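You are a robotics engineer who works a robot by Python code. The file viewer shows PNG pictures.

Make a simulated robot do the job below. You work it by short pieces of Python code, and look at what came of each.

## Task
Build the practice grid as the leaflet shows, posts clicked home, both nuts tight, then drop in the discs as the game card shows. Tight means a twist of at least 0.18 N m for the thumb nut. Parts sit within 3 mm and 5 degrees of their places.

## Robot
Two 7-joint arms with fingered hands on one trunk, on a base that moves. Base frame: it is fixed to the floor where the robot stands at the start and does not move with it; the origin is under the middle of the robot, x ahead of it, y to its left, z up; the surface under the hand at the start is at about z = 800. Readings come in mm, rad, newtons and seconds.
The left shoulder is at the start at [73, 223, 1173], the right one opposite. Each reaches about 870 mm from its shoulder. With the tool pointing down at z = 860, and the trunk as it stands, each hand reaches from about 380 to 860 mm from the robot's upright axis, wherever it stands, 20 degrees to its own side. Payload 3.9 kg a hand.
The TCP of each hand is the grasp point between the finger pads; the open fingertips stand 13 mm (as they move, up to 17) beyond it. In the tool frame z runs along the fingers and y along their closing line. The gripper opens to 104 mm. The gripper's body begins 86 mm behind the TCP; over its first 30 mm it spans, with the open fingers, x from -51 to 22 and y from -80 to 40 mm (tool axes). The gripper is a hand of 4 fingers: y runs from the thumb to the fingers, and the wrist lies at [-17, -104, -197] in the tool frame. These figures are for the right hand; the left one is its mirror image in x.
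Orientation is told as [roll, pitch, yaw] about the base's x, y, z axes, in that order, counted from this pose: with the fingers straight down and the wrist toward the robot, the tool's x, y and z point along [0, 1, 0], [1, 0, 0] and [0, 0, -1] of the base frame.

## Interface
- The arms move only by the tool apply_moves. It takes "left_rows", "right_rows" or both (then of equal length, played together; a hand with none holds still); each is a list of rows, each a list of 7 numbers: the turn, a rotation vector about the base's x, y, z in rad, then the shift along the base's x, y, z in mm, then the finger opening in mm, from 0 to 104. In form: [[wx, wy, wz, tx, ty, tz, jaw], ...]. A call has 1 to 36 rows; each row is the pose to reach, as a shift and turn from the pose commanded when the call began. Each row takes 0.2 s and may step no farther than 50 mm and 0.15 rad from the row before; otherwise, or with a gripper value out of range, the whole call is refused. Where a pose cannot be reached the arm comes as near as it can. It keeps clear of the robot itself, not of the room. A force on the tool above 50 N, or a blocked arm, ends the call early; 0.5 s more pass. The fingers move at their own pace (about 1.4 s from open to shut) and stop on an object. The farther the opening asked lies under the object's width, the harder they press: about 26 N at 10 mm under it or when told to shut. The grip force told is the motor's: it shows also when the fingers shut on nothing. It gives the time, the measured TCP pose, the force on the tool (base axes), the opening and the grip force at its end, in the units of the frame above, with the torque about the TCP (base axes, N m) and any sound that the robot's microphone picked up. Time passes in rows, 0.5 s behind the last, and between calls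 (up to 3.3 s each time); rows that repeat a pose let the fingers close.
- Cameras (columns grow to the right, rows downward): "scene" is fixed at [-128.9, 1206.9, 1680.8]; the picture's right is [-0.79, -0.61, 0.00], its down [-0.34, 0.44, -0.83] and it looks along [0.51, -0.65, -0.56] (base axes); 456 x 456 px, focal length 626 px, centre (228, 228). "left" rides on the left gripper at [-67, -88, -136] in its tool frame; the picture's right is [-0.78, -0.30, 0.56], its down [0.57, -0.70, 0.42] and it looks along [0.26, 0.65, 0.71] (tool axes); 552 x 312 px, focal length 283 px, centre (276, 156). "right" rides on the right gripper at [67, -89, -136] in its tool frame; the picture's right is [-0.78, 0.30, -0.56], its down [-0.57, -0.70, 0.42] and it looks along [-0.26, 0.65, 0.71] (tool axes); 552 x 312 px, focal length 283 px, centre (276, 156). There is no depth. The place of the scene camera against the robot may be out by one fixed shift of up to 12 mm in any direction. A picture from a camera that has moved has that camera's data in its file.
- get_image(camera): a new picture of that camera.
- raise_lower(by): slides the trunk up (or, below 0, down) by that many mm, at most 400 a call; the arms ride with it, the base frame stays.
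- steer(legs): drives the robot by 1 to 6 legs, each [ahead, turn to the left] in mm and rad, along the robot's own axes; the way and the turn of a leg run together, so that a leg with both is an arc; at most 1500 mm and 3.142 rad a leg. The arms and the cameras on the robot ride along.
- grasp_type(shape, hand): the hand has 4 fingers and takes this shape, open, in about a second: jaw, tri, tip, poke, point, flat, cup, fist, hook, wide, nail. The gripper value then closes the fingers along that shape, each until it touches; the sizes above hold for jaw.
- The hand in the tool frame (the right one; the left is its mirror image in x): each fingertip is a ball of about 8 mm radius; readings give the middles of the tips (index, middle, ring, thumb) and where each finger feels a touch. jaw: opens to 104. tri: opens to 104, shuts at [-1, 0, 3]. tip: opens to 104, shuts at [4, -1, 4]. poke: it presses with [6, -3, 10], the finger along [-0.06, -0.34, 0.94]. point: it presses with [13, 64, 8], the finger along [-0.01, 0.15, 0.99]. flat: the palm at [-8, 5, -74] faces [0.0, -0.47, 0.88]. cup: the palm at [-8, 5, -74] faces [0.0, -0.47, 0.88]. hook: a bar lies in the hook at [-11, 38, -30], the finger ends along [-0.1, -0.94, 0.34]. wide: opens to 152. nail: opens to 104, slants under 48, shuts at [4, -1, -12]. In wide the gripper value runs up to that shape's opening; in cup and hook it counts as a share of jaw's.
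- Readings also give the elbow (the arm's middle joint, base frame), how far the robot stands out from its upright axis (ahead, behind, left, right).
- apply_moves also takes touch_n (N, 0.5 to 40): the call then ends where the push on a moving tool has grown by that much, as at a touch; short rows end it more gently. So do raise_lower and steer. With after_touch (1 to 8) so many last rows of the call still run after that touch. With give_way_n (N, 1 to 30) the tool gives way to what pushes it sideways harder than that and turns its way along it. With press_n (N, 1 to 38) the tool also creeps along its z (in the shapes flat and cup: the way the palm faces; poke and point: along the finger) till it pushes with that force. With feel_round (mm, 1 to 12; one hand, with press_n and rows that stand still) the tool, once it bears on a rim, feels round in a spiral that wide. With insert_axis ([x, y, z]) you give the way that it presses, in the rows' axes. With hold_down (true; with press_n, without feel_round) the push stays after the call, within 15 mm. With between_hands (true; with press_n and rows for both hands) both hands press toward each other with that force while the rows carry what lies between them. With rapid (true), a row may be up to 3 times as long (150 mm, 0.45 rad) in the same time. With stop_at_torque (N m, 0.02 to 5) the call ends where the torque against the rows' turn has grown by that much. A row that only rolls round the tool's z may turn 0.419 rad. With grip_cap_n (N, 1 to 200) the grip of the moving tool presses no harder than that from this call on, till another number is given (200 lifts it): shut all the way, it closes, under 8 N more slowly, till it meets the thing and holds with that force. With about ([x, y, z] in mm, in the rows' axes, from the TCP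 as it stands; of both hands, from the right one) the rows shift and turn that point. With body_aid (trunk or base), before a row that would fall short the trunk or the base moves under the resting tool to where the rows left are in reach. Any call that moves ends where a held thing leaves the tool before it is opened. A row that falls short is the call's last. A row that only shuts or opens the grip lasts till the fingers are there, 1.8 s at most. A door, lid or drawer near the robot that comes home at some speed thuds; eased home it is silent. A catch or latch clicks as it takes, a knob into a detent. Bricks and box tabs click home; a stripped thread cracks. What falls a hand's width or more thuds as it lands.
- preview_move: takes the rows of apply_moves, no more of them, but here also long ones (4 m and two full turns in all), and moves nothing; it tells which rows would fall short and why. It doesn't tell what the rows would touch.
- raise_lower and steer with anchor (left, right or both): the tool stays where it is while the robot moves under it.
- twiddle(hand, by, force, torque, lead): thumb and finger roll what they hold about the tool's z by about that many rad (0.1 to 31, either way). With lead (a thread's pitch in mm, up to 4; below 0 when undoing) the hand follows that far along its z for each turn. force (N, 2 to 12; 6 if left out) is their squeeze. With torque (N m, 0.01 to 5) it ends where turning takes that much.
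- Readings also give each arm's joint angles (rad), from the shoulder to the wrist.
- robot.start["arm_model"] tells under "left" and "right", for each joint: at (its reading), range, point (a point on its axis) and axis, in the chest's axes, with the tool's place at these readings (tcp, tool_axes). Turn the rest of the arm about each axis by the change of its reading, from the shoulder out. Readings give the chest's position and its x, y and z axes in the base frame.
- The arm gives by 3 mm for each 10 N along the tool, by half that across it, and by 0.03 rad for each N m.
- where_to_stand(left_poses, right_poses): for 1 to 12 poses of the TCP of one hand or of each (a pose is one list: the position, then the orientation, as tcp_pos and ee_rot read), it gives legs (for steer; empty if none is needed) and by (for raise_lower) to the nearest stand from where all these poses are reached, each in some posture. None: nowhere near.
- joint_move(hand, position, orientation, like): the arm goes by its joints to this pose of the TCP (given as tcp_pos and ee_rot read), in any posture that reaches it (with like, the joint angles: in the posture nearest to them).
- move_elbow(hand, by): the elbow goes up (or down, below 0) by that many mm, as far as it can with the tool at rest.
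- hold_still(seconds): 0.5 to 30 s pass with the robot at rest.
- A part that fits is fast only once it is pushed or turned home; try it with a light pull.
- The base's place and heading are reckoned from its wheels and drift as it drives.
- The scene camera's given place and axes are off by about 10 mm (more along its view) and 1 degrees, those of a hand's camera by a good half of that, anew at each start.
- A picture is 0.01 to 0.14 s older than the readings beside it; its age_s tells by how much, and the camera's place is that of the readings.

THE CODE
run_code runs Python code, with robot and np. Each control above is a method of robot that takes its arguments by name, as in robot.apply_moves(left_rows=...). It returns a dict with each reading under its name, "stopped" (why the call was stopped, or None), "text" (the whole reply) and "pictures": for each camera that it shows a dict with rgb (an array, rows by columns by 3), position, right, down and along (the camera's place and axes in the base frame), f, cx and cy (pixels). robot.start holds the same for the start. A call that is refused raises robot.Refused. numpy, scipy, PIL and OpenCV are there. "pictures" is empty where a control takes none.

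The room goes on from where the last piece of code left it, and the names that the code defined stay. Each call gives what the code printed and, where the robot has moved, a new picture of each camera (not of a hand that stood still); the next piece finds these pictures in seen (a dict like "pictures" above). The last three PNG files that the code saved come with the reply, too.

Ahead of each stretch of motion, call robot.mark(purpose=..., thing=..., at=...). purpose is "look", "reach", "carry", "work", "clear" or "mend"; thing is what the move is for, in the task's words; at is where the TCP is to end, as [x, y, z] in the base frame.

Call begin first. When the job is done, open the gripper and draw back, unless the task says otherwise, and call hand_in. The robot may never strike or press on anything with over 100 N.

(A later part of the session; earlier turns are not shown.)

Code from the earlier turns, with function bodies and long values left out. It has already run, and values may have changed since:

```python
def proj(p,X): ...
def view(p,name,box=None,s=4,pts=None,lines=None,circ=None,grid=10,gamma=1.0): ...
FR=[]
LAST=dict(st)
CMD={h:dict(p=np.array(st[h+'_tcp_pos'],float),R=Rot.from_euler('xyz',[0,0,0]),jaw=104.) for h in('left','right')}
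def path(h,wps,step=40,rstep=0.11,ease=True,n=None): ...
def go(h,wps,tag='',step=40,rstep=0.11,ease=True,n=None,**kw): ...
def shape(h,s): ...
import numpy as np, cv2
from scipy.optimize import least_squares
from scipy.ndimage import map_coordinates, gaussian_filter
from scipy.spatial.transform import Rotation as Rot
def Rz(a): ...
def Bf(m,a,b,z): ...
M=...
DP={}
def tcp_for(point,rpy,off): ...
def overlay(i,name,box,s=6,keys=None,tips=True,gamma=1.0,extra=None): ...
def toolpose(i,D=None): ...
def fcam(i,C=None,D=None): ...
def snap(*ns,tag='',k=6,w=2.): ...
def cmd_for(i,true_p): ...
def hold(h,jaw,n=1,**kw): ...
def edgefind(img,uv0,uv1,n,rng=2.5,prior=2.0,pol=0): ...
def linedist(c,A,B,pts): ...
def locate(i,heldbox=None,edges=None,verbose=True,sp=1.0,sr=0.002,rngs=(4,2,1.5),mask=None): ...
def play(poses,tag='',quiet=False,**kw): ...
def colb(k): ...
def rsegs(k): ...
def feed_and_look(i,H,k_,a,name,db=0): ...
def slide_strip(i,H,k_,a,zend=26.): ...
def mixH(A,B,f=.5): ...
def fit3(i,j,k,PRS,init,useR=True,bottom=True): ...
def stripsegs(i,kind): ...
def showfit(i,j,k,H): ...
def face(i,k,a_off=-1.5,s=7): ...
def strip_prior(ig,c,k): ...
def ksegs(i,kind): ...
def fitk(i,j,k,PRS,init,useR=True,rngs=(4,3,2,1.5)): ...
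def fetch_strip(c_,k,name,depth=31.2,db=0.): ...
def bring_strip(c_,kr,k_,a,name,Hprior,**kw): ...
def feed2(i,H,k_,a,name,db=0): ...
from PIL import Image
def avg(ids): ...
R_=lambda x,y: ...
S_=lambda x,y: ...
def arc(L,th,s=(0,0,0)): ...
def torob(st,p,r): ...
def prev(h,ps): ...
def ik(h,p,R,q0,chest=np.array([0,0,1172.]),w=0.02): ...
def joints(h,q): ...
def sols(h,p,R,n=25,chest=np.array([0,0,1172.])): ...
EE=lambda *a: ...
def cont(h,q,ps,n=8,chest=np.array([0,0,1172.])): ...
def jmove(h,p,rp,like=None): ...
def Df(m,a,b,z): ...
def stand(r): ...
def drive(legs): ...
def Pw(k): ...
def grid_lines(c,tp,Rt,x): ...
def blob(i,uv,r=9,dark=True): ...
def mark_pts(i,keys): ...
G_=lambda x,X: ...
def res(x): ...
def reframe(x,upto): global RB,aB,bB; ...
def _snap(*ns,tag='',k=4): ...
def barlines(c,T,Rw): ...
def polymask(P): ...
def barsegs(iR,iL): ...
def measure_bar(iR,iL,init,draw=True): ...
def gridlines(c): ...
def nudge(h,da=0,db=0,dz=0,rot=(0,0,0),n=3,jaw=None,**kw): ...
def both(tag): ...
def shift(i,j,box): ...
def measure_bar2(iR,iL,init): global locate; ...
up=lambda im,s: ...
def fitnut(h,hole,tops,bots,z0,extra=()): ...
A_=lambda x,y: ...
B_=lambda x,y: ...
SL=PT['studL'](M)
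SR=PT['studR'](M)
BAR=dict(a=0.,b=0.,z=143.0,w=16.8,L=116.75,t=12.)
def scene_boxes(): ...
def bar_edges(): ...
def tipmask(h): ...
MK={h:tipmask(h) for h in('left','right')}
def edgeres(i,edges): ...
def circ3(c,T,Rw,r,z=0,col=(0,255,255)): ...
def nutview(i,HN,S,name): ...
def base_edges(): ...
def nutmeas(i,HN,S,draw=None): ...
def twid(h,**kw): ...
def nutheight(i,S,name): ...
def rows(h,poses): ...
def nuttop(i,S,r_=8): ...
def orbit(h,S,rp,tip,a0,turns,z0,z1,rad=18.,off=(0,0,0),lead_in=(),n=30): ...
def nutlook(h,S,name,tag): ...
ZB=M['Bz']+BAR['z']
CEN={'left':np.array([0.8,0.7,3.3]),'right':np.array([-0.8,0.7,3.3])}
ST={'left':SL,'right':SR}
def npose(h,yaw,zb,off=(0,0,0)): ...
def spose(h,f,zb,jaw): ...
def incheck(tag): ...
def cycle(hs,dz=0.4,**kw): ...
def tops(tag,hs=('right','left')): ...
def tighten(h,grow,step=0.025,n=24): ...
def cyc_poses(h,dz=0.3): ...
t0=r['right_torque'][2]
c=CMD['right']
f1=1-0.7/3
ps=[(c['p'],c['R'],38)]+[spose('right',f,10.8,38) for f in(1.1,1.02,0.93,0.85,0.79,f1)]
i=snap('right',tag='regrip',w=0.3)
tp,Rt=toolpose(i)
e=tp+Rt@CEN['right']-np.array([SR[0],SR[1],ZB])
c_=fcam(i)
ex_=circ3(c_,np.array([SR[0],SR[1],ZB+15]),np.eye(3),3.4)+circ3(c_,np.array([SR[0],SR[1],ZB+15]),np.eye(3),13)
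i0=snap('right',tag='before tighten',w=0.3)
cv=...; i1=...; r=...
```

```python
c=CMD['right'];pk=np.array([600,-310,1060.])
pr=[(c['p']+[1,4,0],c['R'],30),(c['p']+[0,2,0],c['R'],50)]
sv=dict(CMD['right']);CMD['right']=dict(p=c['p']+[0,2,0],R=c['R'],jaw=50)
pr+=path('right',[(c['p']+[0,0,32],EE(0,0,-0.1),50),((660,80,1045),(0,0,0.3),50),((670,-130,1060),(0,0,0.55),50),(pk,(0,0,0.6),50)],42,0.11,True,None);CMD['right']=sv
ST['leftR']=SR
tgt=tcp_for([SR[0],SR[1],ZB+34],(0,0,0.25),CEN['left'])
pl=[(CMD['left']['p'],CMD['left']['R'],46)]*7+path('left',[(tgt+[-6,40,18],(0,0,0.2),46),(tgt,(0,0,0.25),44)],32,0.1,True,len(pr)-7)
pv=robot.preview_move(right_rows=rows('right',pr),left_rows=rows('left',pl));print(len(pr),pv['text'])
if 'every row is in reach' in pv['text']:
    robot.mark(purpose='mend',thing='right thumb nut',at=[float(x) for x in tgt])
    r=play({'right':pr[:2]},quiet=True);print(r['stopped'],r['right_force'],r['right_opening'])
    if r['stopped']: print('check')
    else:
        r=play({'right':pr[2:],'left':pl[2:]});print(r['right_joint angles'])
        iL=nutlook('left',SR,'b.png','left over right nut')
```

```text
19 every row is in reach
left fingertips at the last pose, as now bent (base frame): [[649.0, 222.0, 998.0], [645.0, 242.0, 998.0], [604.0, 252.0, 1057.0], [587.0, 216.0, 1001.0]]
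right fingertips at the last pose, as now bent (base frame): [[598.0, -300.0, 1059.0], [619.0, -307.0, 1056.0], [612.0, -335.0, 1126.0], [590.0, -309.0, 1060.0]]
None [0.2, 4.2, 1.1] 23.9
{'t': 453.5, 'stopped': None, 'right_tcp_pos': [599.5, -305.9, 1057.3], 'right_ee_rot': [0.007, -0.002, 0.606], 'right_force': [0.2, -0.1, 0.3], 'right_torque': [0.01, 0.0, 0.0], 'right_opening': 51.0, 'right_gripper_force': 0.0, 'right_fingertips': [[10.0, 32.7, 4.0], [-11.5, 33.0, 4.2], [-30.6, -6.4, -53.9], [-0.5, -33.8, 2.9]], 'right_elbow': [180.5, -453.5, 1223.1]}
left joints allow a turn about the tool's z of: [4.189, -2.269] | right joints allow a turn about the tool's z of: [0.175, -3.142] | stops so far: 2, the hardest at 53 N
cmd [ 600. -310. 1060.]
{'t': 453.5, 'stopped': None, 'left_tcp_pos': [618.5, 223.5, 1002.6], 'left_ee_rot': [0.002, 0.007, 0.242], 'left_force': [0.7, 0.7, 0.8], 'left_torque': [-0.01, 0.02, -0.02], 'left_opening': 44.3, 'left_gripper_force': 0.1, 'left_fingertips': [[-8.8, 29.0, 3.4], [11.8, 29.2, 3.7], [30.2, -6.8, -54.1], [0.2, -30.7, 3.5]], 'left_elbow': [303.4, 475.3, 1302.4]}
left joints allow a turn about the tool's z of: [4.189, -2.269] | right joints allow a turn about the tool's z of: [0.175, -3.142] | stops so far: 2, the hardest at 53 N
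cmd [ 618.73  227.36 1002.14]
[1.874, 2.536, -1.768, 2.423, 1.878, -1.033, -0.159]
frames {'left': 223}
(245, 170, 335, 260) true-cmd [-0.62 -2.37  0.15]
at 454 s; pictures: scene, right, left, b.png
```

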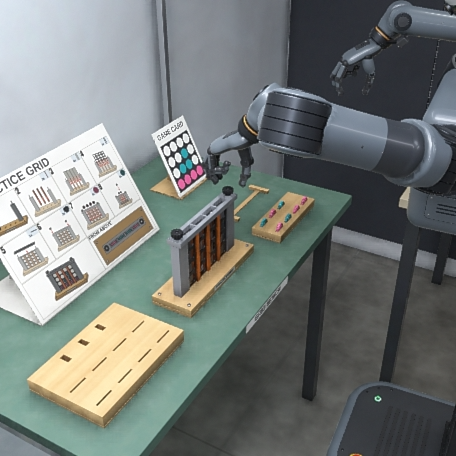

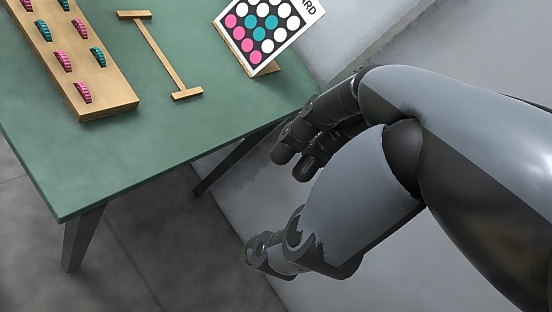

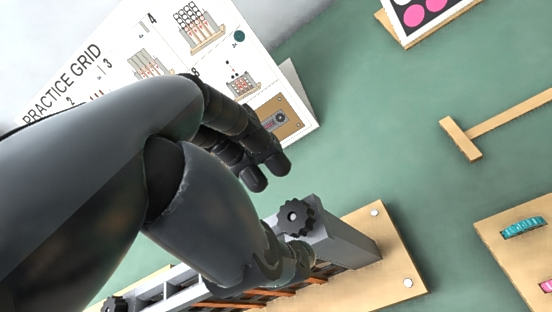

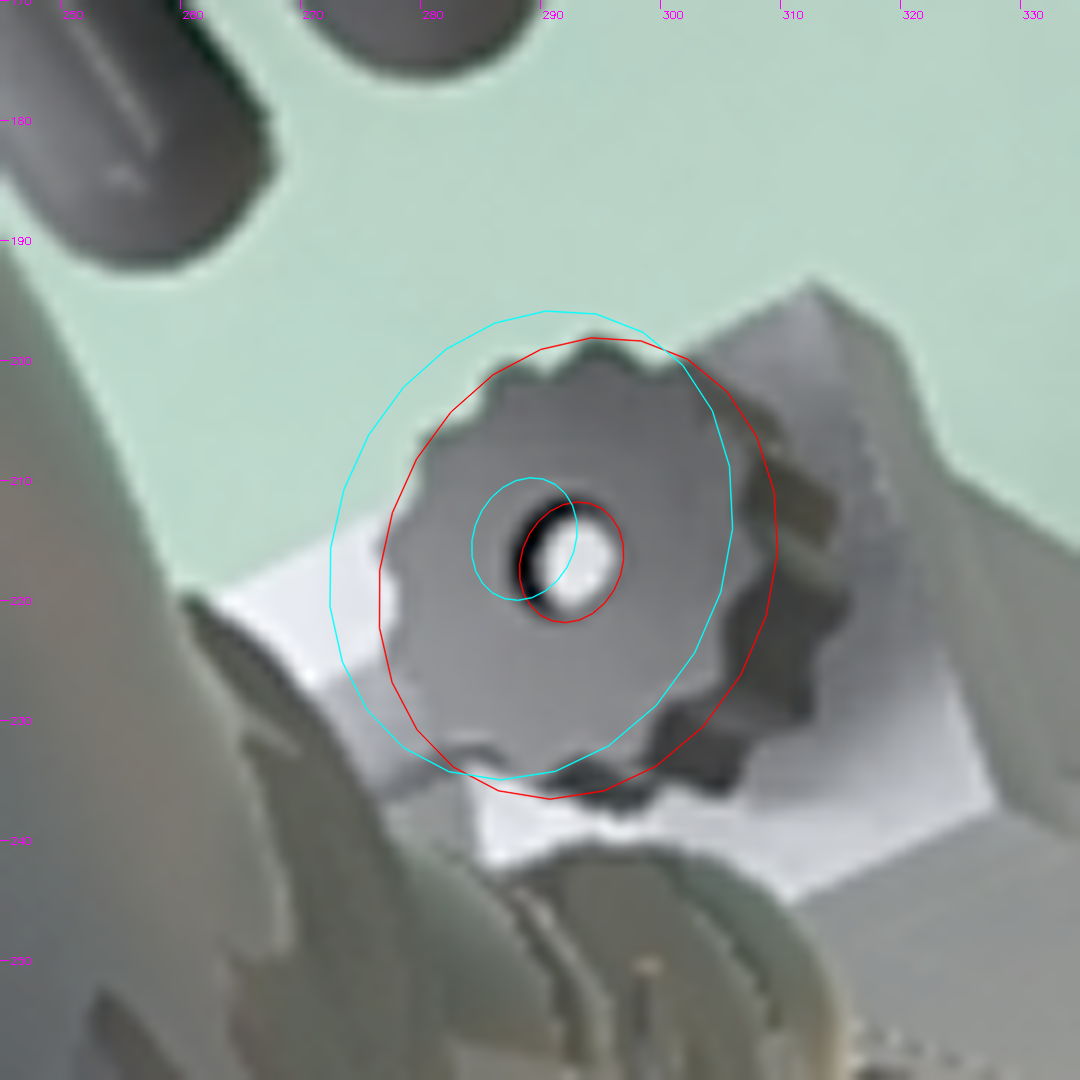

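```python
def phase(i,S,z=14.8):
    c=fcam(i);im=FR[i]['p']['rgb'].astype(float).mean(2);a=np.linspace(0,2*np.pi,360,endpoint=False)
    uv=proj(c,np.stack([S[0]+12.2*np.cos(a),S[1]+12.2*np.sin(a),ZB+z+0*a],1));v=map_coordinates(im,[uv[:,1]-.5,uv[:,0]-.5],order=1)
    ref=np.median(map_coordinates(im,(proj(c,np.stack([S[0]+7*np.cos(a),S[1]+7*np.sin(a),ZB+z+0*a],1))[:,::-1]-.5).T,order=1))
    w=-np.abs(v-ref);return np.angle(np.sum((w-w.mean())*np.exp(12j*a)))/12
print('phase right nut',phase(223,SR),'left nut',phase(217,SL))
tg=tcp_for([SR[0],SR[1],ZB+10.8],(0,0,0.25),CEN['left']);t=cmd_for(223,tg)
r=go('left',[(t+[0,0,12],None,42),(t,None,40)],n=5,touch_n=6)
i=snap('left',tag='left round right nut',w=0.3);locate(i,mask=MK['left'],sp=2,sr=0.004,verbose=False);tp,Rt=toolpose(i)
e=tp+Rt@CEN['left']-np.array([SR[0],SR[1],ZB]);print('grip centre - axis',e,'phase',phase(i,SR))
```

```text
phase right nut 0.1862477355613111 left nut 0.24838267979331743
{'t': 455.1, 'stopped': None, 'left_tcp_pos': [618.6, 227.4, 980.2], 'left_ee_rot': [0.002, 0.007, 0.242], 'left_force': [-0.8, 0.2, 0.3], 'left_torque': [0.0, 0.0, 0.03], 'left_opening': 41.5, 'left_gripper_force': 0.1, 'left_fingertips': [[-9.0, 27.7, 5.3], [11.4, 28.3, 4.2], [30.2, -6.8, -54.1], [0.3, -29.0, 3.1]], 'left_elbow': [308.4, 477.2, 1293.5]}
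left joints allow a turn about the tool's z of: [0.873, -2.269] | stops so far: 2, the hardest at 53 N
cmd [619.35 229.73 978.79]
frames {'left': 224}
grip centre - axis [ 0.79  1.8  10.25] phase 0.18583909848110655
at 455 s; pictures: scene, left
```

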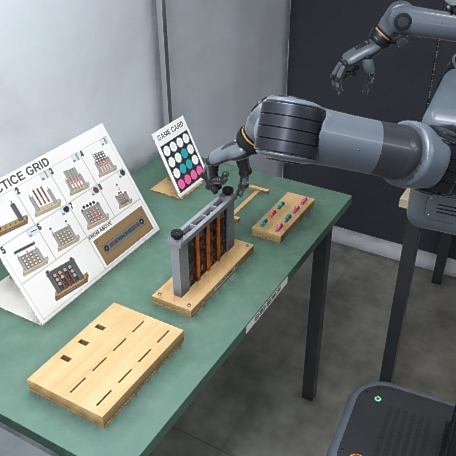

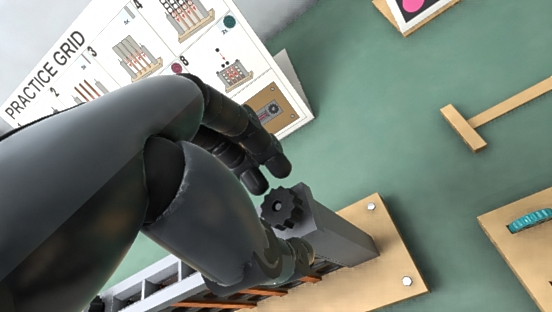

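```python
robot.mark(purpose='work',thing='right thumb nut',at=[float(x) for x in CMD['left']['p']])
r=hold('left',6,n=3,grip_cap_n=21)
if not r['stopped']:
    r=tighten('left',0.27,step=0.04,n=18)
    i=snap('left',tag='right nut tightened',w=0.3);locate(i,mask=MK['left'],sp=2,sr=0.004,verbose=False);tp,Rt=toolpose(i)
    rn=(np.array([SR[0],SR[1],tp[2]])-tp)/1000
    print('phase',phase(i,SR),'twist about stud',r['left_torque'][2]-np.cross(rn,r['left_force'])[2],rn*1000)
    overlay(i,'b.png',(240,165,320,245),10,tips=False,gamma=0.55)
```

```text
{'t': 456.6, 'stopped': None, 'left_tcp_pos': [618.8, 227.4, 979.9], 'left_ee_rot': [0.002, 0.007, 0.244], 'left_force': [-0.8, -0.3, 0.0], 'left_mean force': [-0.21, -0.05, 0.38], 'left_torque': [-0.02, -0.03, 0.09], 'left_opening': 16.9, 'left_gripper_force': 21.3, 'left_fingertips': [[-7.8, 16.3, 4.0], [10.4, 15.3, 3.2], [30.1, -7.4, -60.0], [-0.8, -18.0, 1.3]], 'left_touch': [[-7.5, 12.4, 4.2], [8.4, 10.6, 3.2], None, [1.2, -11.9, 1.8]], 'left_elbow': [310.2, 479.0, 1295.3]}
left joints allow a turn about the tool's z of: [0.873, -2.269] | stops so far: 2, the hardest at 53 N
cmd [619.35 229.73 978.79]
{'t': 460.7, 'stopped': None, 'left_tcp_pos': [622.9, 233.3, 980.4], 'left_ee_rot': [0.008, 0.0, -0.469], 'left_force': [7.1, 9.3, 1.3], 'left_torque': [-0.01, -0.05, 0.06], 'left_opening': 8.8, 'left_gripper_force': 9.7, 'left_fingertips': [[-7.1, 16.3, 4.8], [10.9, 4.0, 1.0], [29.5, -5.1, -64.1], [3.6, -12.5, 0.8]], 'left_touch': [[-8.0, 13.1, 5.0], [6.1, 2.8, 2.6], None, [1.1, -9.1, 0.9]], 'left_elbow': [271.4, 492.2, 1303.8]}
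left joints allow a turn about the tool's z of: [0.175, -2.967] | stops so far: 2, the hardest at 53 N
turned -0.7199999999999999
frames {'left': 225}
phase 0.13666213533952082 twist about stud 0.05333642202814397 [-3.57 -5.61  0.  ]
at 461 s; pictures: scene, left, b.png
```

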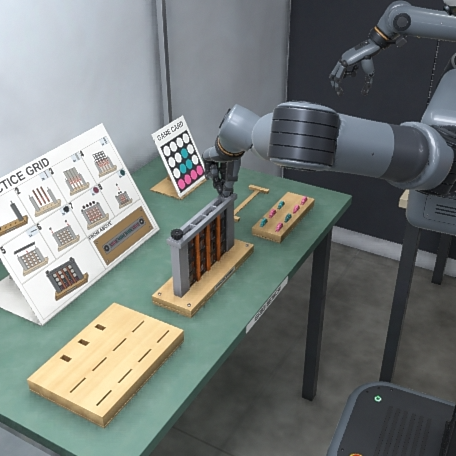

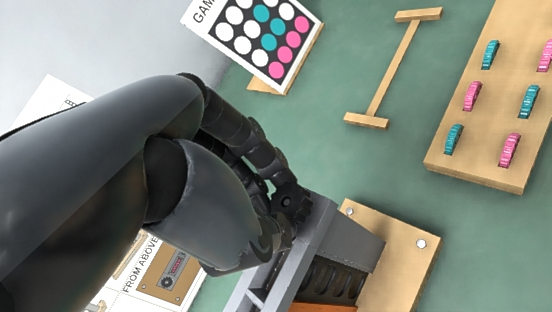

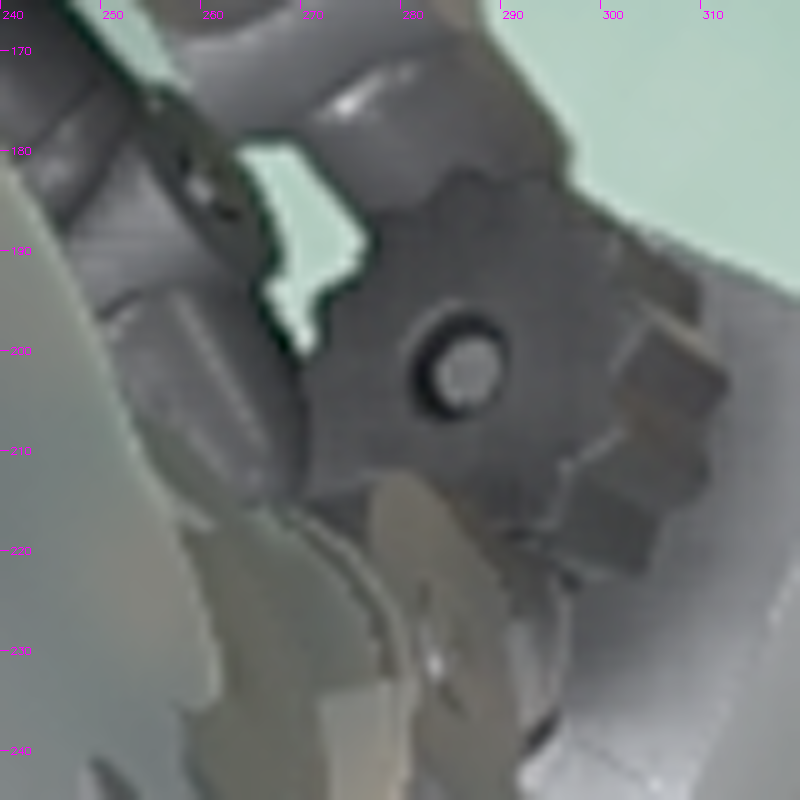

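```python
def topview(i,S,z=14.8,s=14,r_=16):
    if i not in DP or True: locate(i,mask=MK[FR[i]['n']],sp=2,sr=0.004,verbose=False)
    c=fcam(i);g=np.arange(-r_,r_,1/s);Y,X=np.meshgrid(-g,-g)
    uv=proj(c,np.stack([S[0]+X,S[1]+Y,ZB+z+0*X],-1)).astype(np.float32)-.5
    im=cv2.remap(FR[i]['p']['rgb'],uv[...,0],uv[...,1],cv2.INTER_CUBIC);im=(255*(im/255.)**0.55).astype(np.uint8).copy()
    for k in range(12):
        a=k*np.pi/6;P_=lambda r:(int((r_-r*np.sin(a))*s),int((r_-r*np.cos(a))*s));cv2.line(im,P_(13.5),P_(15.5),(255,0,0),1)
    cv2.putText(im,'%d %.2f'%(i,phase(i,S)),(5,20),0,0.7,(255,255,0),2);return im
ims=[topview(i,SR) for i in(216,218,219,220,223,225)]
Image.fromarray(np.vstack([np.hstack(ims[:3]),np.hstack(ims[3:])])).save('a.png')
ims=[topview(i,SL) for i in(213,214,215,217)]
Image.fromarray(np.hstack(ims)).save('b.png')
```

```text
at 461 s; pictures: a.png, b.png
```

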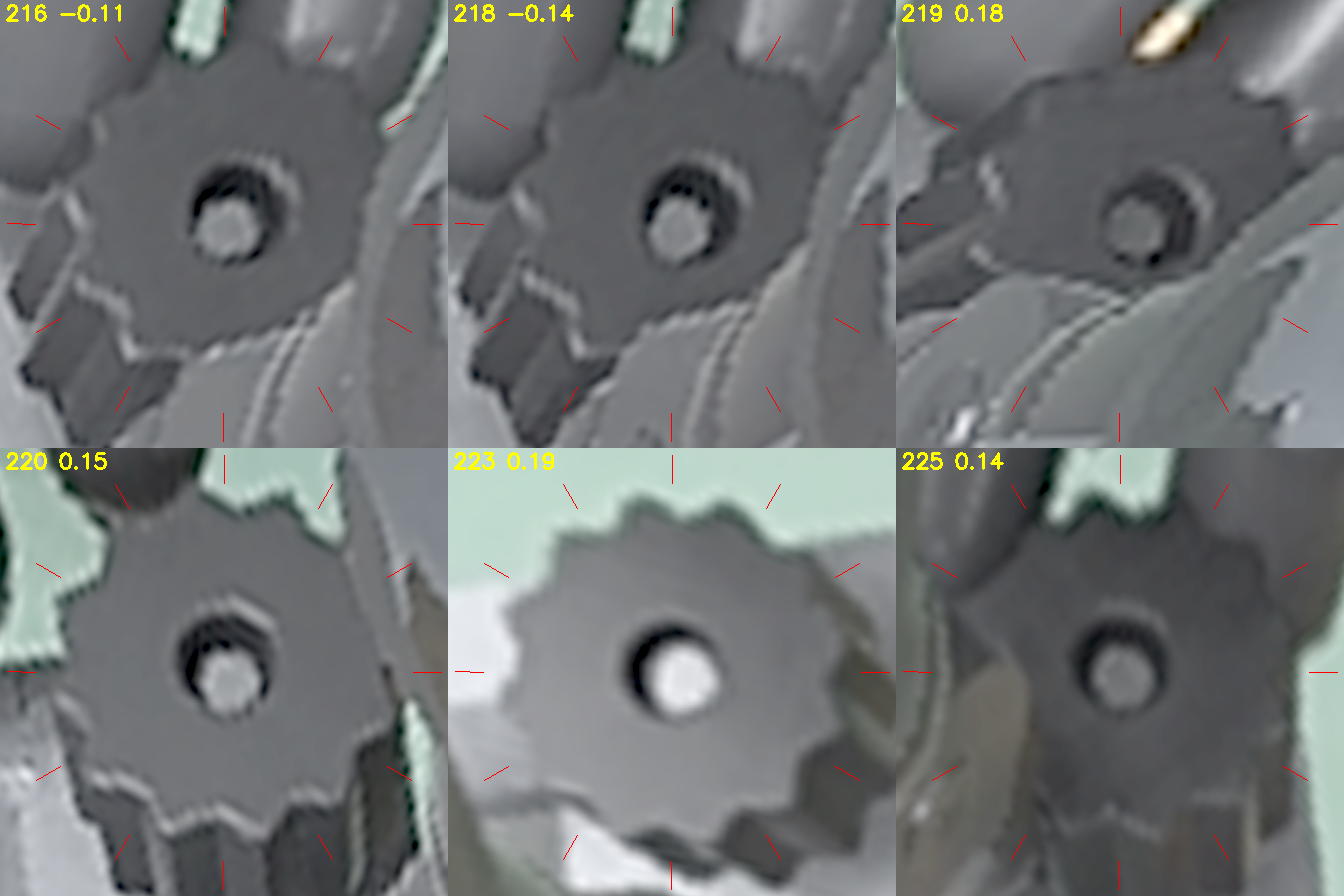

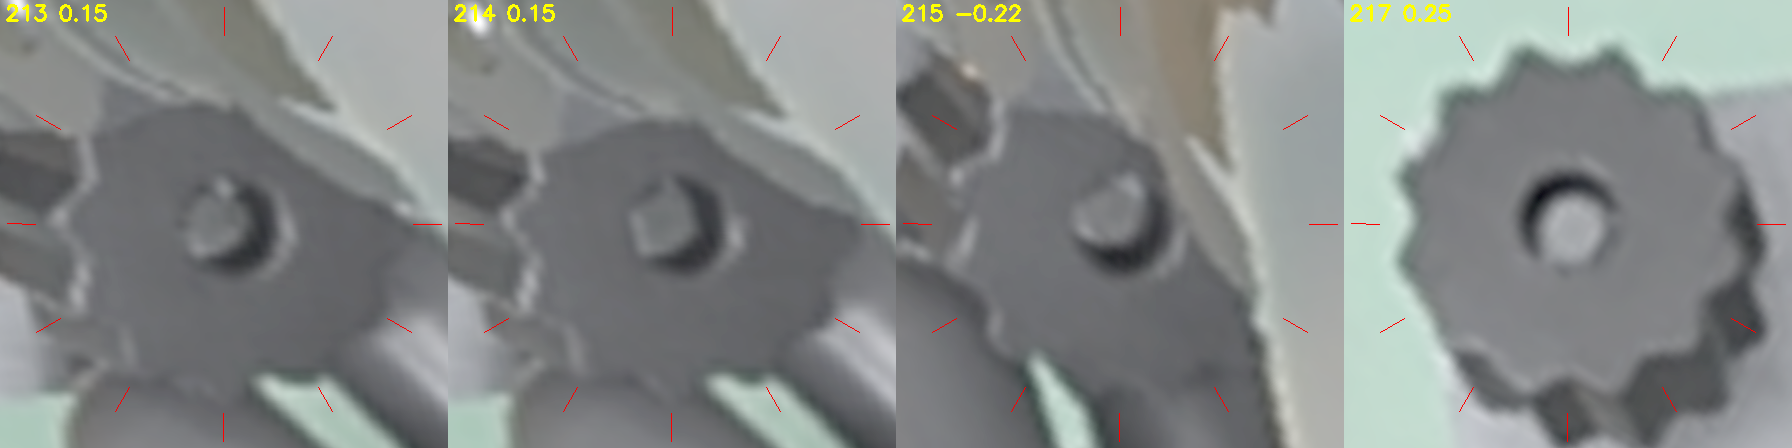

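```python
c=CMD['left'];t2=t+[-0.3,-0.8,0.3]
r=play({'left':[(c['p']+[2,3,0],c['R'],36),(c['p'],c['R'],40)]+[(t2,EE(0,0,y),40) for y in(-0.3,-0.05,0.2,0.42,0.55)]},touch_n=18,quiet=True);print(r['stopped'],r['left_force'],r['left_torque'],r['left_opening'])
i=snap('left',tag='regrip',w=0.3);locate(i,mask=MK['left'],sp=2,sr=0.004,verbose=False);tp,Rt=toolpose(i)
e=tp+Rt@CEN['left']-np.array([SR[0],SR[1],ZB]);print('grip centre - axis',e,'phase',phase(i,SR))
```

```text
None [-0.5, -0.1, -0.2] [0.02, 0.01, -0.03] 41.0
frames {'left': 226}
grip centre - axis [-1.42 -0.21 10.63] phase 0.17278378234576675
at 463 s; pictures: scene, left
```

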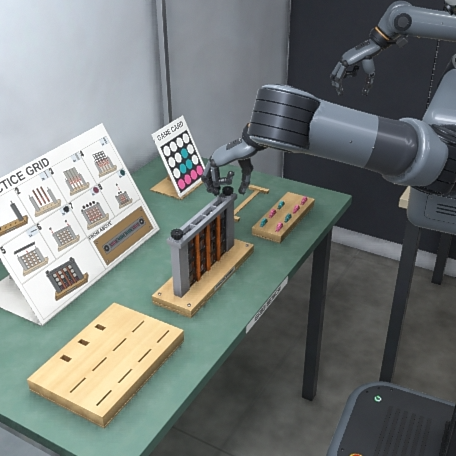

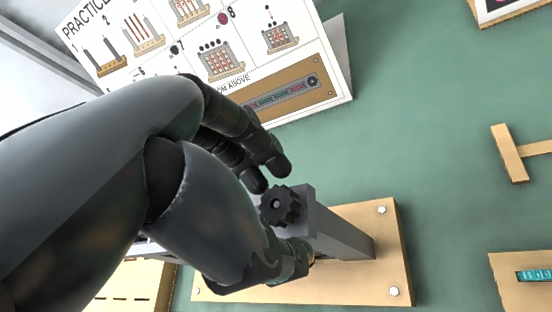

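```python
r=hold('left',13,n=3,grip_cap_n=14)
if not r['stopped']:
    r=tighten('left',0.25,step=0.06,n=9)
    i=snap('left',tag='right nut check',w=0.3);locate(i,mask=MK['left'],sp=2,sr=0.004,verbose=False);tp,Rt=toolpose(i)
    rn=(np.array([SR[0],SR[1],tp[2]])-tp)/1000
    print('phase',phase(i,SR),'twist about stud',r['left_torque'][2]-np.cross(rn,r['left_force'])[2],rn*1000)
    overlay(i,'b.png',(240,165,320,245),10,tips=False,gamma=0.55)
```

```text
{'t': 464.2, 'stopped': None, 'left_tcp_pos': [619.2, 226.0, 981.0], 'left_ee_rot': [0.0, 0.003, 0.542], 'left_force': [3.0, 0.3, 0.6], 'left_mean force': [1.16, 0.5, 0.22], 'left_torque': [0.04, -0.07, -0.02], 'left_opening': 23.4, 'left_gripper_force': 9.8, 'left_fingertips': [[-7.9, 18.1, 3.9], [11.0, 18.2, 2.6], [30.0, -7.3, -61.8], [0.0, -16.9, 2.1]], 'left_touch': [[-4.8, 13.9, 4.7], [8.9, 11.8, 2.8], None, [-1.0, -10.2, 2.3]], 'left_elbow': [331.5, 457.2, 1299.4]}
left joints allow a turn about the tool's z of: [1.222, -1.92] | stops so far: 2, the hardest at 53 N
cmd [619.05 228.93 979.09]
{'t': 467.4, 'stopped': 'stopped in row 8 (left hand): the torque grew by the amount asked; the commanded pose is now the measured one', 'left_tcp_pos': [617.7, 226.3, 979.6], 'left_ee_rot': [0.004, 0.0, 0.11], 'left_force': [0.3, 3.2, -0.1], 'left_torque': [0.0, -0.02, 0.08], 'left_opening': 20.5, 'left_gripper_force': 13.9, 'left_fingertips': [[-7.9, 18.1, 3.9], [11.4, 16.0, 2.9], [30.5, -4.4, -63.3], [3.3, -15.8, 2.4]], 'left_touch': [[-6.4, 12.9, 3.9], [7.5, 12.7, 2.4], None, [2.1, -11.0, 1.9]], 'left_elbow': [298.7, 485.2, 1293.6]}
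left joints allow a turn about the tool's z of: [0.698, -1.745] | stops so far: 2, the hardest at 53 N | stopped in row 8 (left hand): the torque grew by the amount asked; the commanded pose is now the measured one
turned -0.44
frames {'left': 227}
phase 0.15480929228125195 twist about stud 0.07614154527496018 [ 1.13 -0.82  0.  ]
at 467 s; pictures: scene, left, b.png
```

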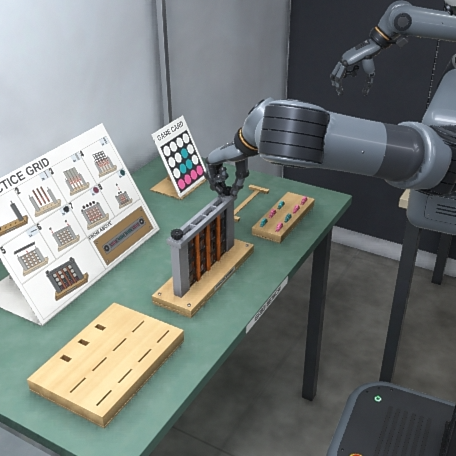

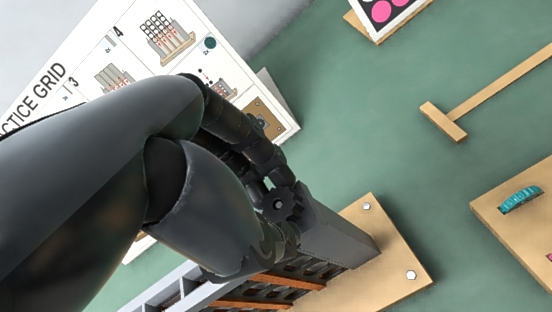

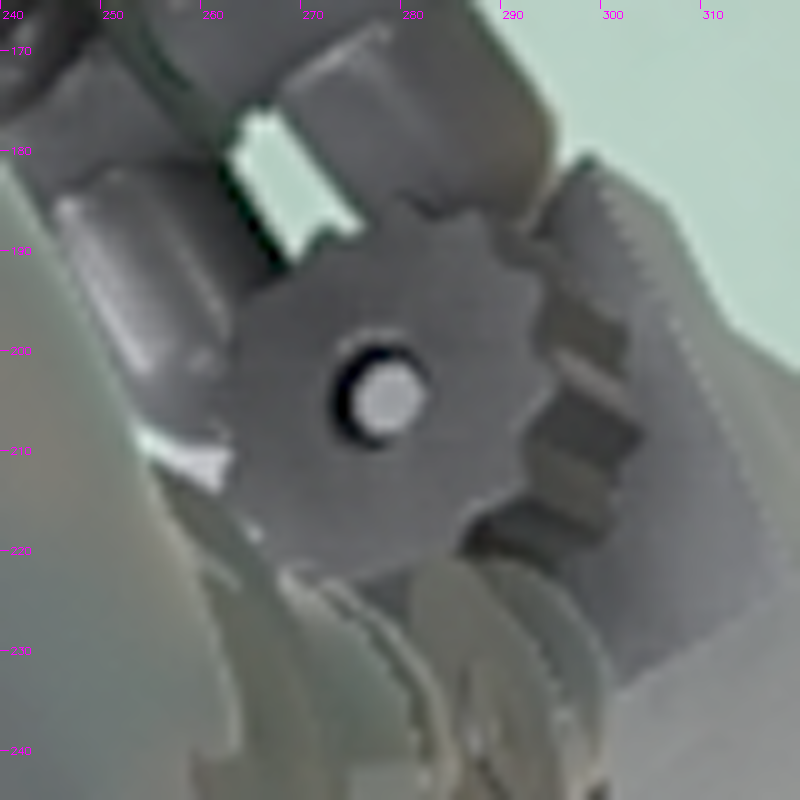

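```python
def dedges():
    m=M;Da,Db=m['Da'],m['Db'];z=m['Tz']-m['Dz']
    return [((Da,-Db,0),(Da,Db,0)),((-Da,-Db,0),(-Da,Db,0)),((Da,-Db,0),(-Da,-Db,0)),((Da,Db,0),(-Da,Db,0))]
def locateD(i,verbose=True,sp=2.,sr=0.003):
    f=FR[i];img=f['p']['rgb'].astype(float);x=np.zeros(6);mk=MK[f['n']]
    for rng in(5,2.5,1.5):
        c=fcam(i,None,{i:x});E_=[]
        for A,B in dedges():
            A,B=Df(M,*A),Df(M,*B);X=A+np.linspace(.04,.96,40)[:,None]*(B-A);uv=proj(c,X);ok=(uv[:,0]>5)&(uv[:,0]<547)&(uv[:,1]>5)&(uv[:,1]<307)&~mk(uv)&((X-c['position'])@c['along']>20)
            if ok.sum()<3: continue
            d=uv[ok][-1]-uv[ok][0];d/=np.linalg.norm(d);e=[p for p_ in uv[ok] for p,g in edgefind(img,p_-1.5*d,p_+1.5*d,1,rng,rng*.8) if g>12]
            if len(e)>2: E_.append((X[ok][0],X[ok][-1],np.array(e)))
        def res(x):
            c=fcam(i,None,{i:x});return np.concatenate([x[:3]/sr,x[3:]/sp]+[linedist(c,A,B,e)/(0.3*np.sqrt(len(e))) for A,B,e in E_])
        x=least_squares(res,x,x_scale='jac',loss='soft_l1').x
    DP[i]=x;c=fcam(i)
    if verbose: print('locateD',i,np.round(np.r_[x[:3]*1000,x[3:]],1),[(len(e),round(float(np.median(linedist(c,A,B,e))),1)) for A,B,e in E_])
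DR=dict(r=16.,t=7.,z=-3.5,a=23.,p=50.)
SLOTS=[(-1,1.5,'pink'),(-1,.5,'teal'),(-1,-.5,'pink'),(-1,-1.5,'pink'),(1,1.5,'teal'),(1,.5,'pink'),(1,-.5,'teal')]
def disc_lines(c,T,Rw,zmin=None,col=(255,255,0)):
    L=[];th=np.linspace(0,2*np.pi,49)
    for s in(-1,1):
        X=T+(Rw@np.stack([s*DR['t']/2+0*th,DR['r']*np.cos(th),DR['r']*np.sin(th)])).T;uv=proj(c,X)
        L+=[(uv[k],uv[k+1],col) for k in range(48) if zmin is None or min(X[k,2],X[k+1,2])>zmin]
    return L
def racklines(i,slots=SLOTS):
    c=fcam(i);L=[(proj(c,Df(M,*A)),proj(c,Df(M,*B))) for A,B in dedges() if min((Df(M,*A)-c['position'])@c['along'],(Df(M,*B)-c['position'])@c['along'])>20]
    for sa,k,_ in slots: L+=disc_lines(c,Df(M,sa*DR['a'],k*DR['p'],DR['z']),Rz(M['Dpsi']),M['Dz']-0.5)
    return L
for i in(180,181,225): locateD(i)
overlay(180,'a.png',(0,0,240,210),6,tips=False,gamma=0.8,extra=racklines(180))
overlay(181,'b.png',(310,0,480,115),9,tips=False,gamma=0.8,extra=racklines(181))
overlay(225,'c.png',(412,0,552,200),7,tips=False,gamma=0.8,extra=racklines(225))
```

```text
locateD 180 [-0.  -0.  -0.1  2.4  0.9  0.6] [(22, 0.0), (19, -0.0), (40, -0.0)]
locateD 181 [-0.1  0.6  0.3  1.4 -0.3 -0.4] [(10, 0.2), (15, -0.1), (40, 0.0)]
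locateD 225 [ 0.4 -0.1  0.2  0.4  0.4 -1.1] [(39, 0.1), (10, -0.1), (40, -0.0)]
at 467 s; pictures: a.png, b.png, c.png
```

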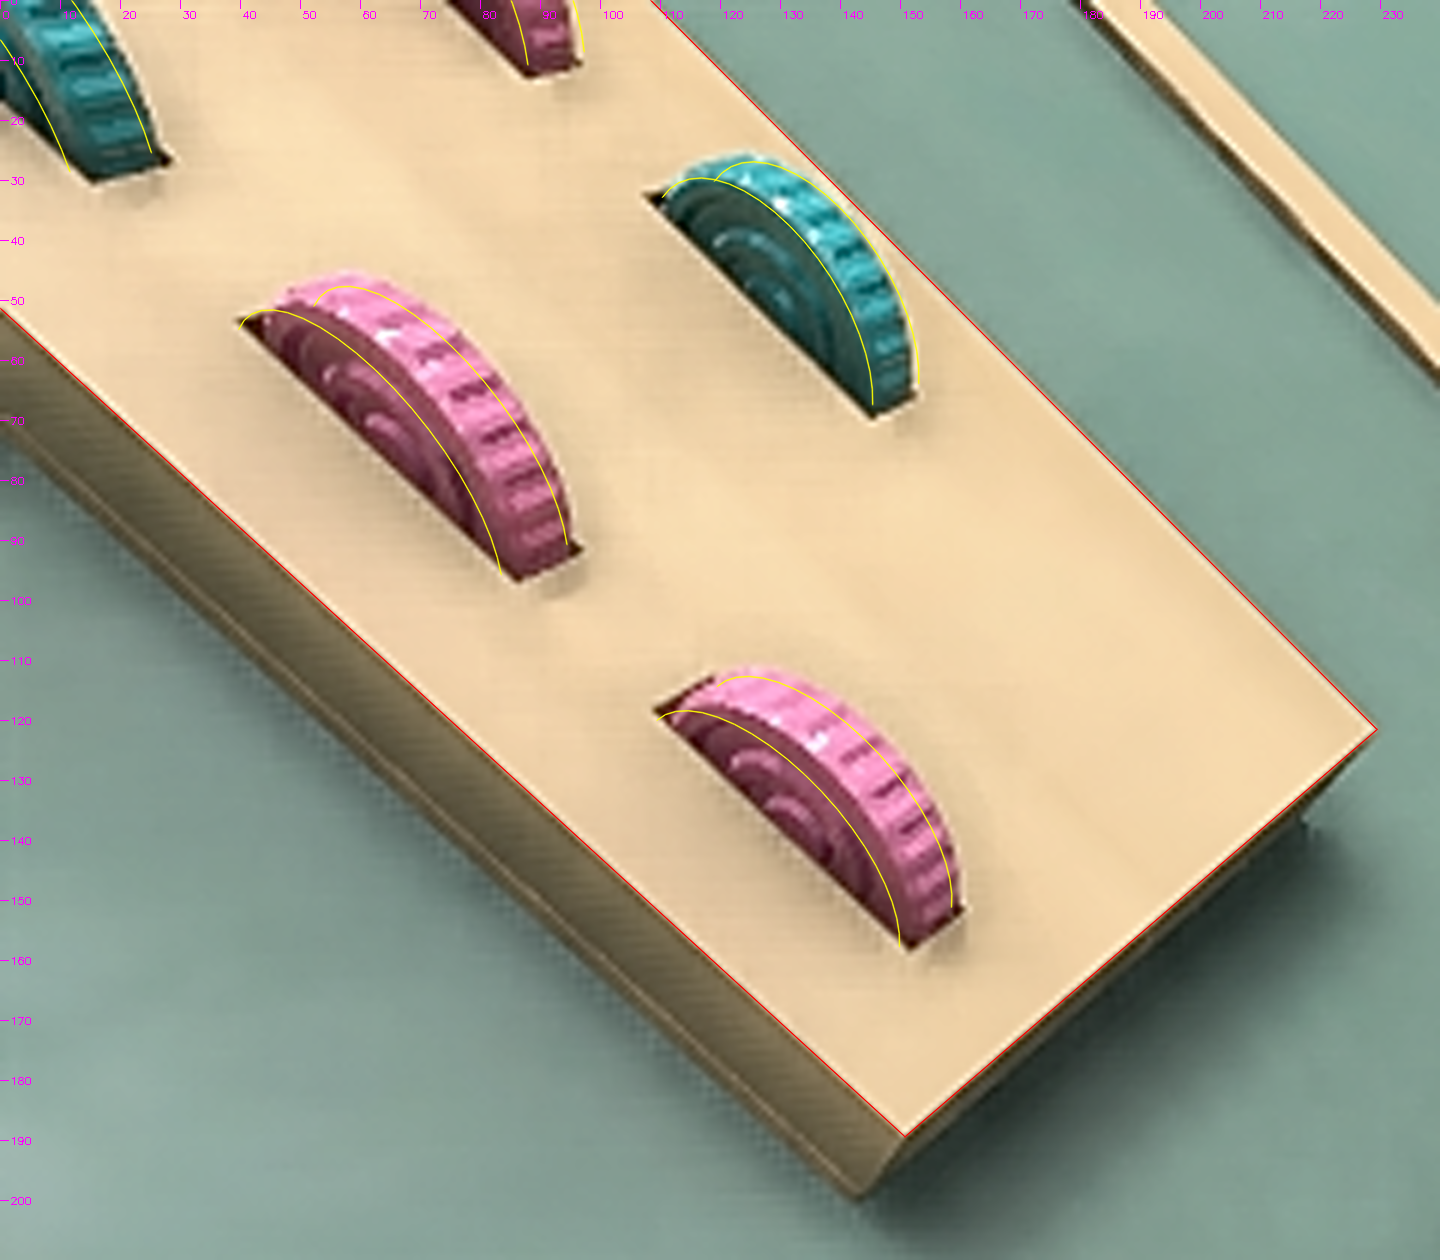

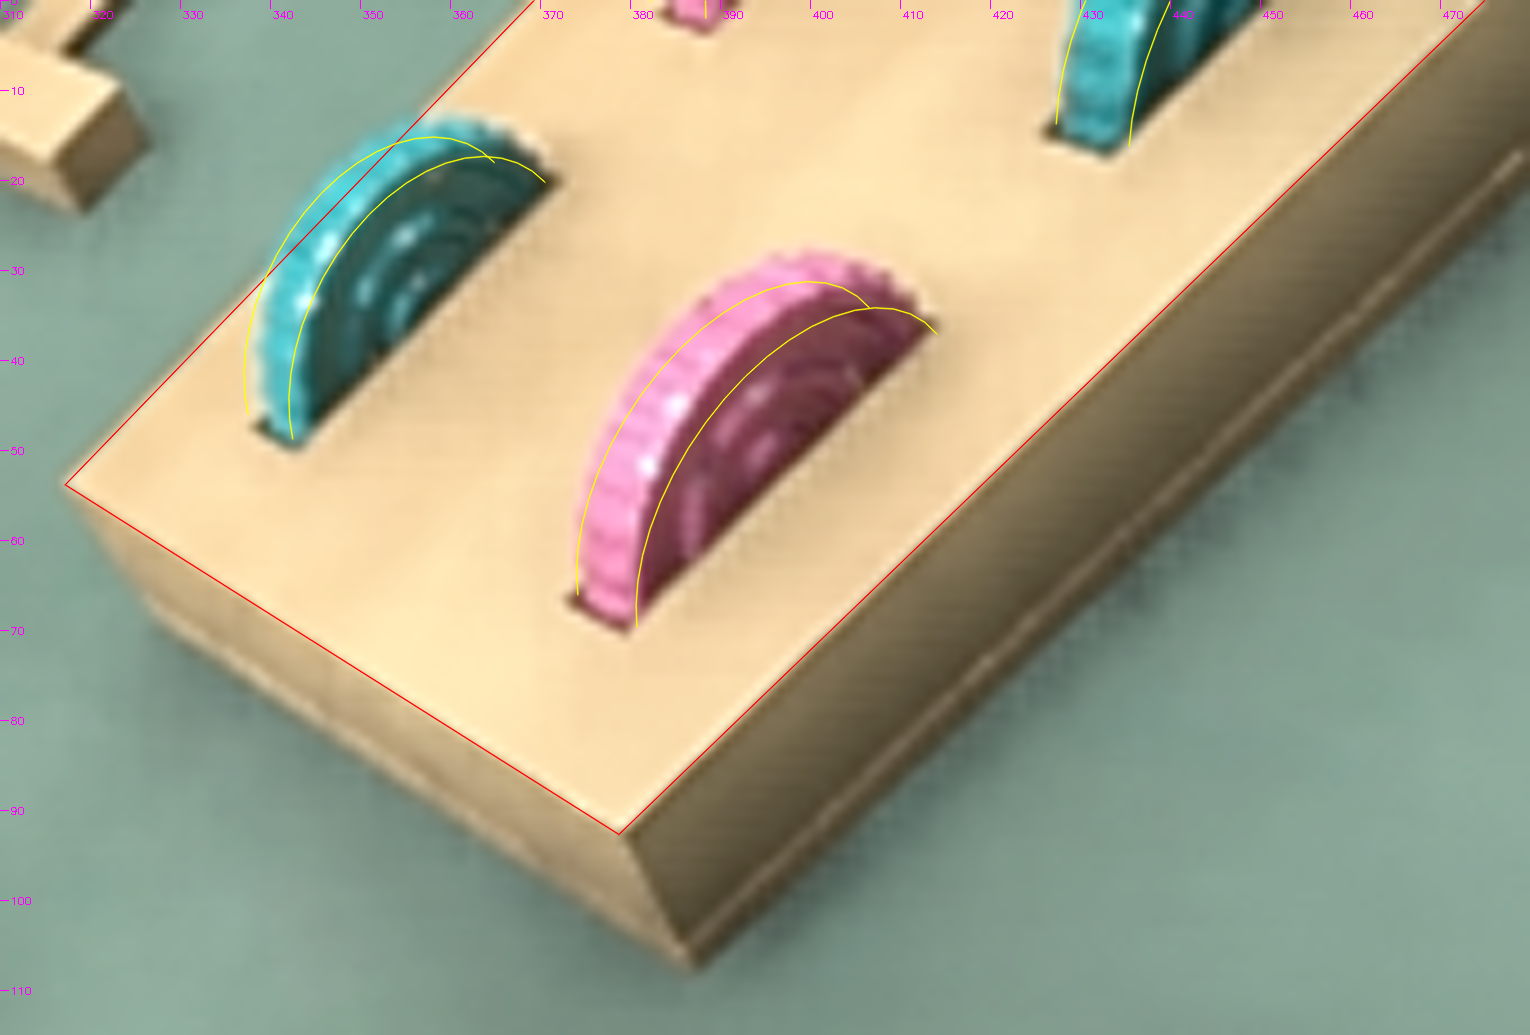

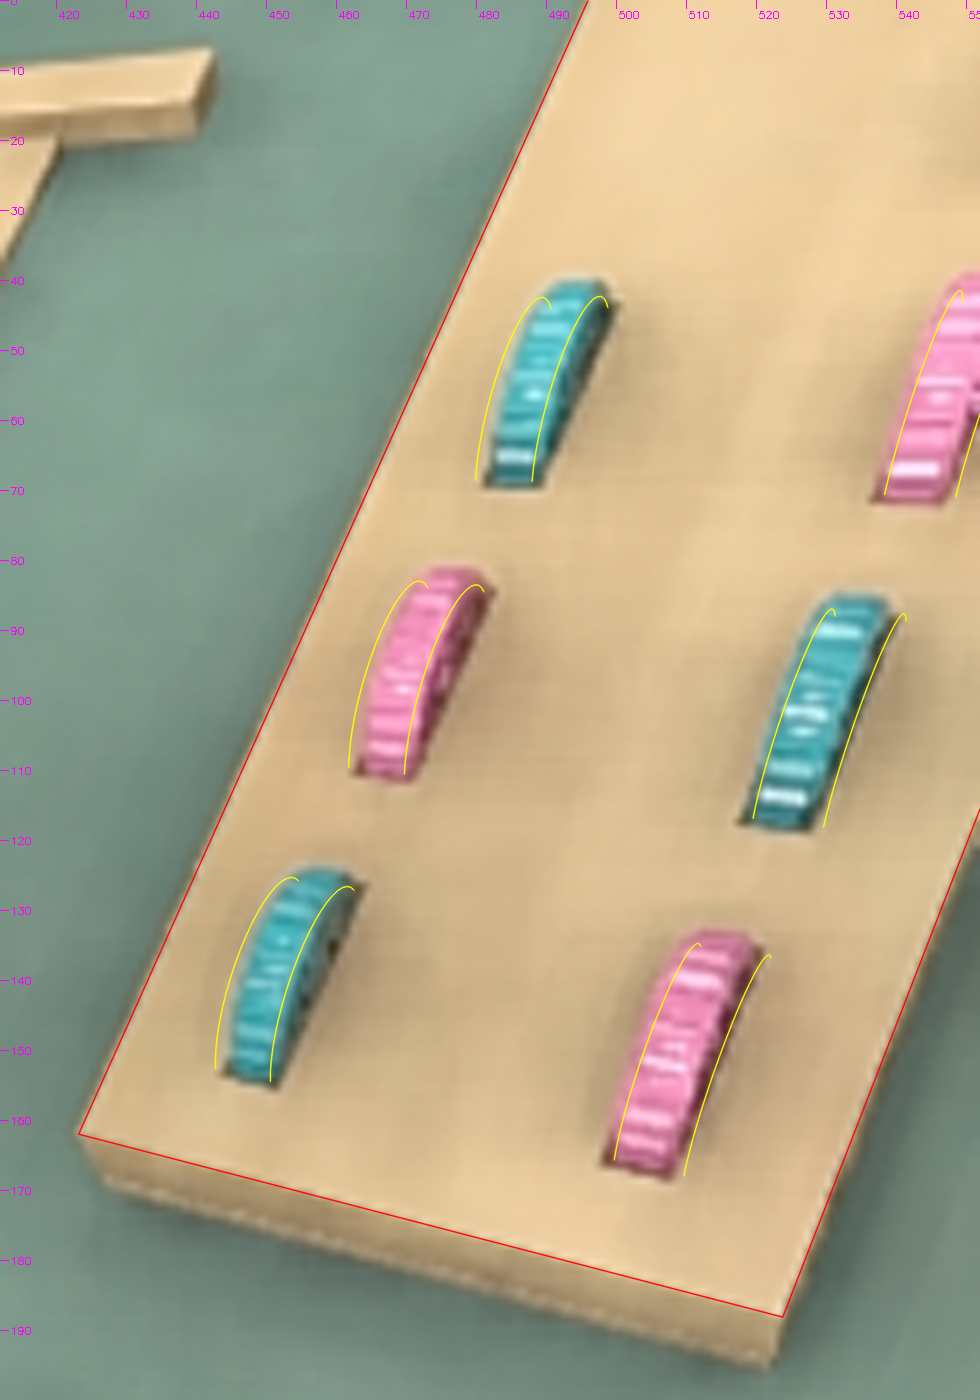

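```python
DR.update(a=22.,z=-2.4,t=6.6)
CMD['left']=dict(p=(np.array(LAST['left_tcp_pos'])+toolpose(227)[0])/2,R=EE(*LAST['left_ee_rot']),jaw=13)
RD=Rz(M['Dpsi']);SK=0.40
RP=Rot.from_matrix(RD)*Rot.from_rotvec([0,-0.045,0])*Rot.from_rotvec([0,0,SK])
PC=np.array([-4,-0.7,3.3])
def slotpos(k,z=0): sa,kb,_=SLOTS[k];return Df(M,sa*DR['a'],kb*DR['p']-0.4,z)
c=CMD['left'];hov=tcp_for(slotpos(0,58),RP,PC)
sv=dict(c);CMD['left']=dict(c,jaw=40)
ps=[(c['p'],c['R'],40)]+path('left',[(c['p']+[0,0,26],None,40),((598,150,1000),(0,0,0.35),40),(hov+[3,15,45],RP,40),(hov,RP,40)],32,0.1,True,None);CMD['left']=sv
chk=[(tcp_for(slotpos(k,z),RP,PC),RP,20) for k,z in((0,8),(0,60),(3,60),(3,8),(3,60))]+[(tcp_for(Bf(M,0,b,BAR['z']+40),RP,PC),RP,20) for b in(-65,65)]
pv=robot.preview_move(left_rows=rows('left',ps+chk));print(len(ps),pv['text'])
if 'every row is in reach' in pv['text']:
    robot.mark(purpose='reach',thing='pink disc',at=[float(x) for x in hov])
    r=play({'left':ps});print(r['left_joint angles'])
    if not r['stopped']:
        r=shape('left','tip')
        i=snap('left',tag='over disc 0',w=0.3);locateD(i);print('true-cmd',toolpose(i)[0]-CMD['left']['p'])
        overlay(i,'a.png',(250,60,552,312),5,tips=False,gamma=0.8,extra=racklines(i))
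```

```text
11 every row is in reach
left fingertips at the last pose, as now bent (base frame): [[614.0, 399.0, 1005.0], [603.0, 415.0, 1006.0], [573.0, 420.0, 1072.0], [579.0, 391.0, 1006.0]]
{'t': 471.1, 'stopped': None, 'left_tcp_pos': [564.3, 89.3, 882.8], 'left_ee_rot': [-0.019, -0.037, 0.537], 'left_force': [-0.3, 0.6, -0.7], 'left_torque': [-0.01, 0.02, 0.01], 'left_opening': 39.2, 'left_gripper_force': 0.0, 'left_fingertips': [[-9.6, 28.6, 4.2], [11.0, 28.0, 4.3], [30.3, -6.5, -54.4], [-0.3, -28.4, 3.4]], 'left_elbow': [431.0, 354.1, 1248.6]}
left joints allow a turn about the tool's z of: [4.712, -0.873] | stops so far: 2, the hardest at 53 N
cmd [564.54  91.05 883.28]
[1.749, 0.611, -1.918, 2.26, 0.883, -1.461, 2.491]
{'t': 471.9, 'stopped': None, 'left_tcp_pos': [564.2, 88.9, 882.8], 'left_ee_rot': [-0.019, -0.037, 0.537], 'left_force': [-0.5, 0.8, -0.1], 'left_torque': [0.02, -0.02, 0.03], 'left_opening': 92.8, 'left_gripper_force': 0.1, 'left_fingertips': [[-11.8, 56.9, 2.2], [10.4, -3.0, -41.5], [30.3, -6.5, -54.4], [0.3, -59.6, 1.0]], 'left_elbow': [431.1, 354.8, 1249.9]}
stops so far: 2, the hardest at 53 N
frames {'left': 228}
locateD 228 [-0.3  0.   0.8  0.8  0.1 -0.6] [(35, 0.0), (28, -0.1)]
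true-cmd [ 0.33 -0.9  -0.51]
at 475 s; pictures: scene, left, a.png
```

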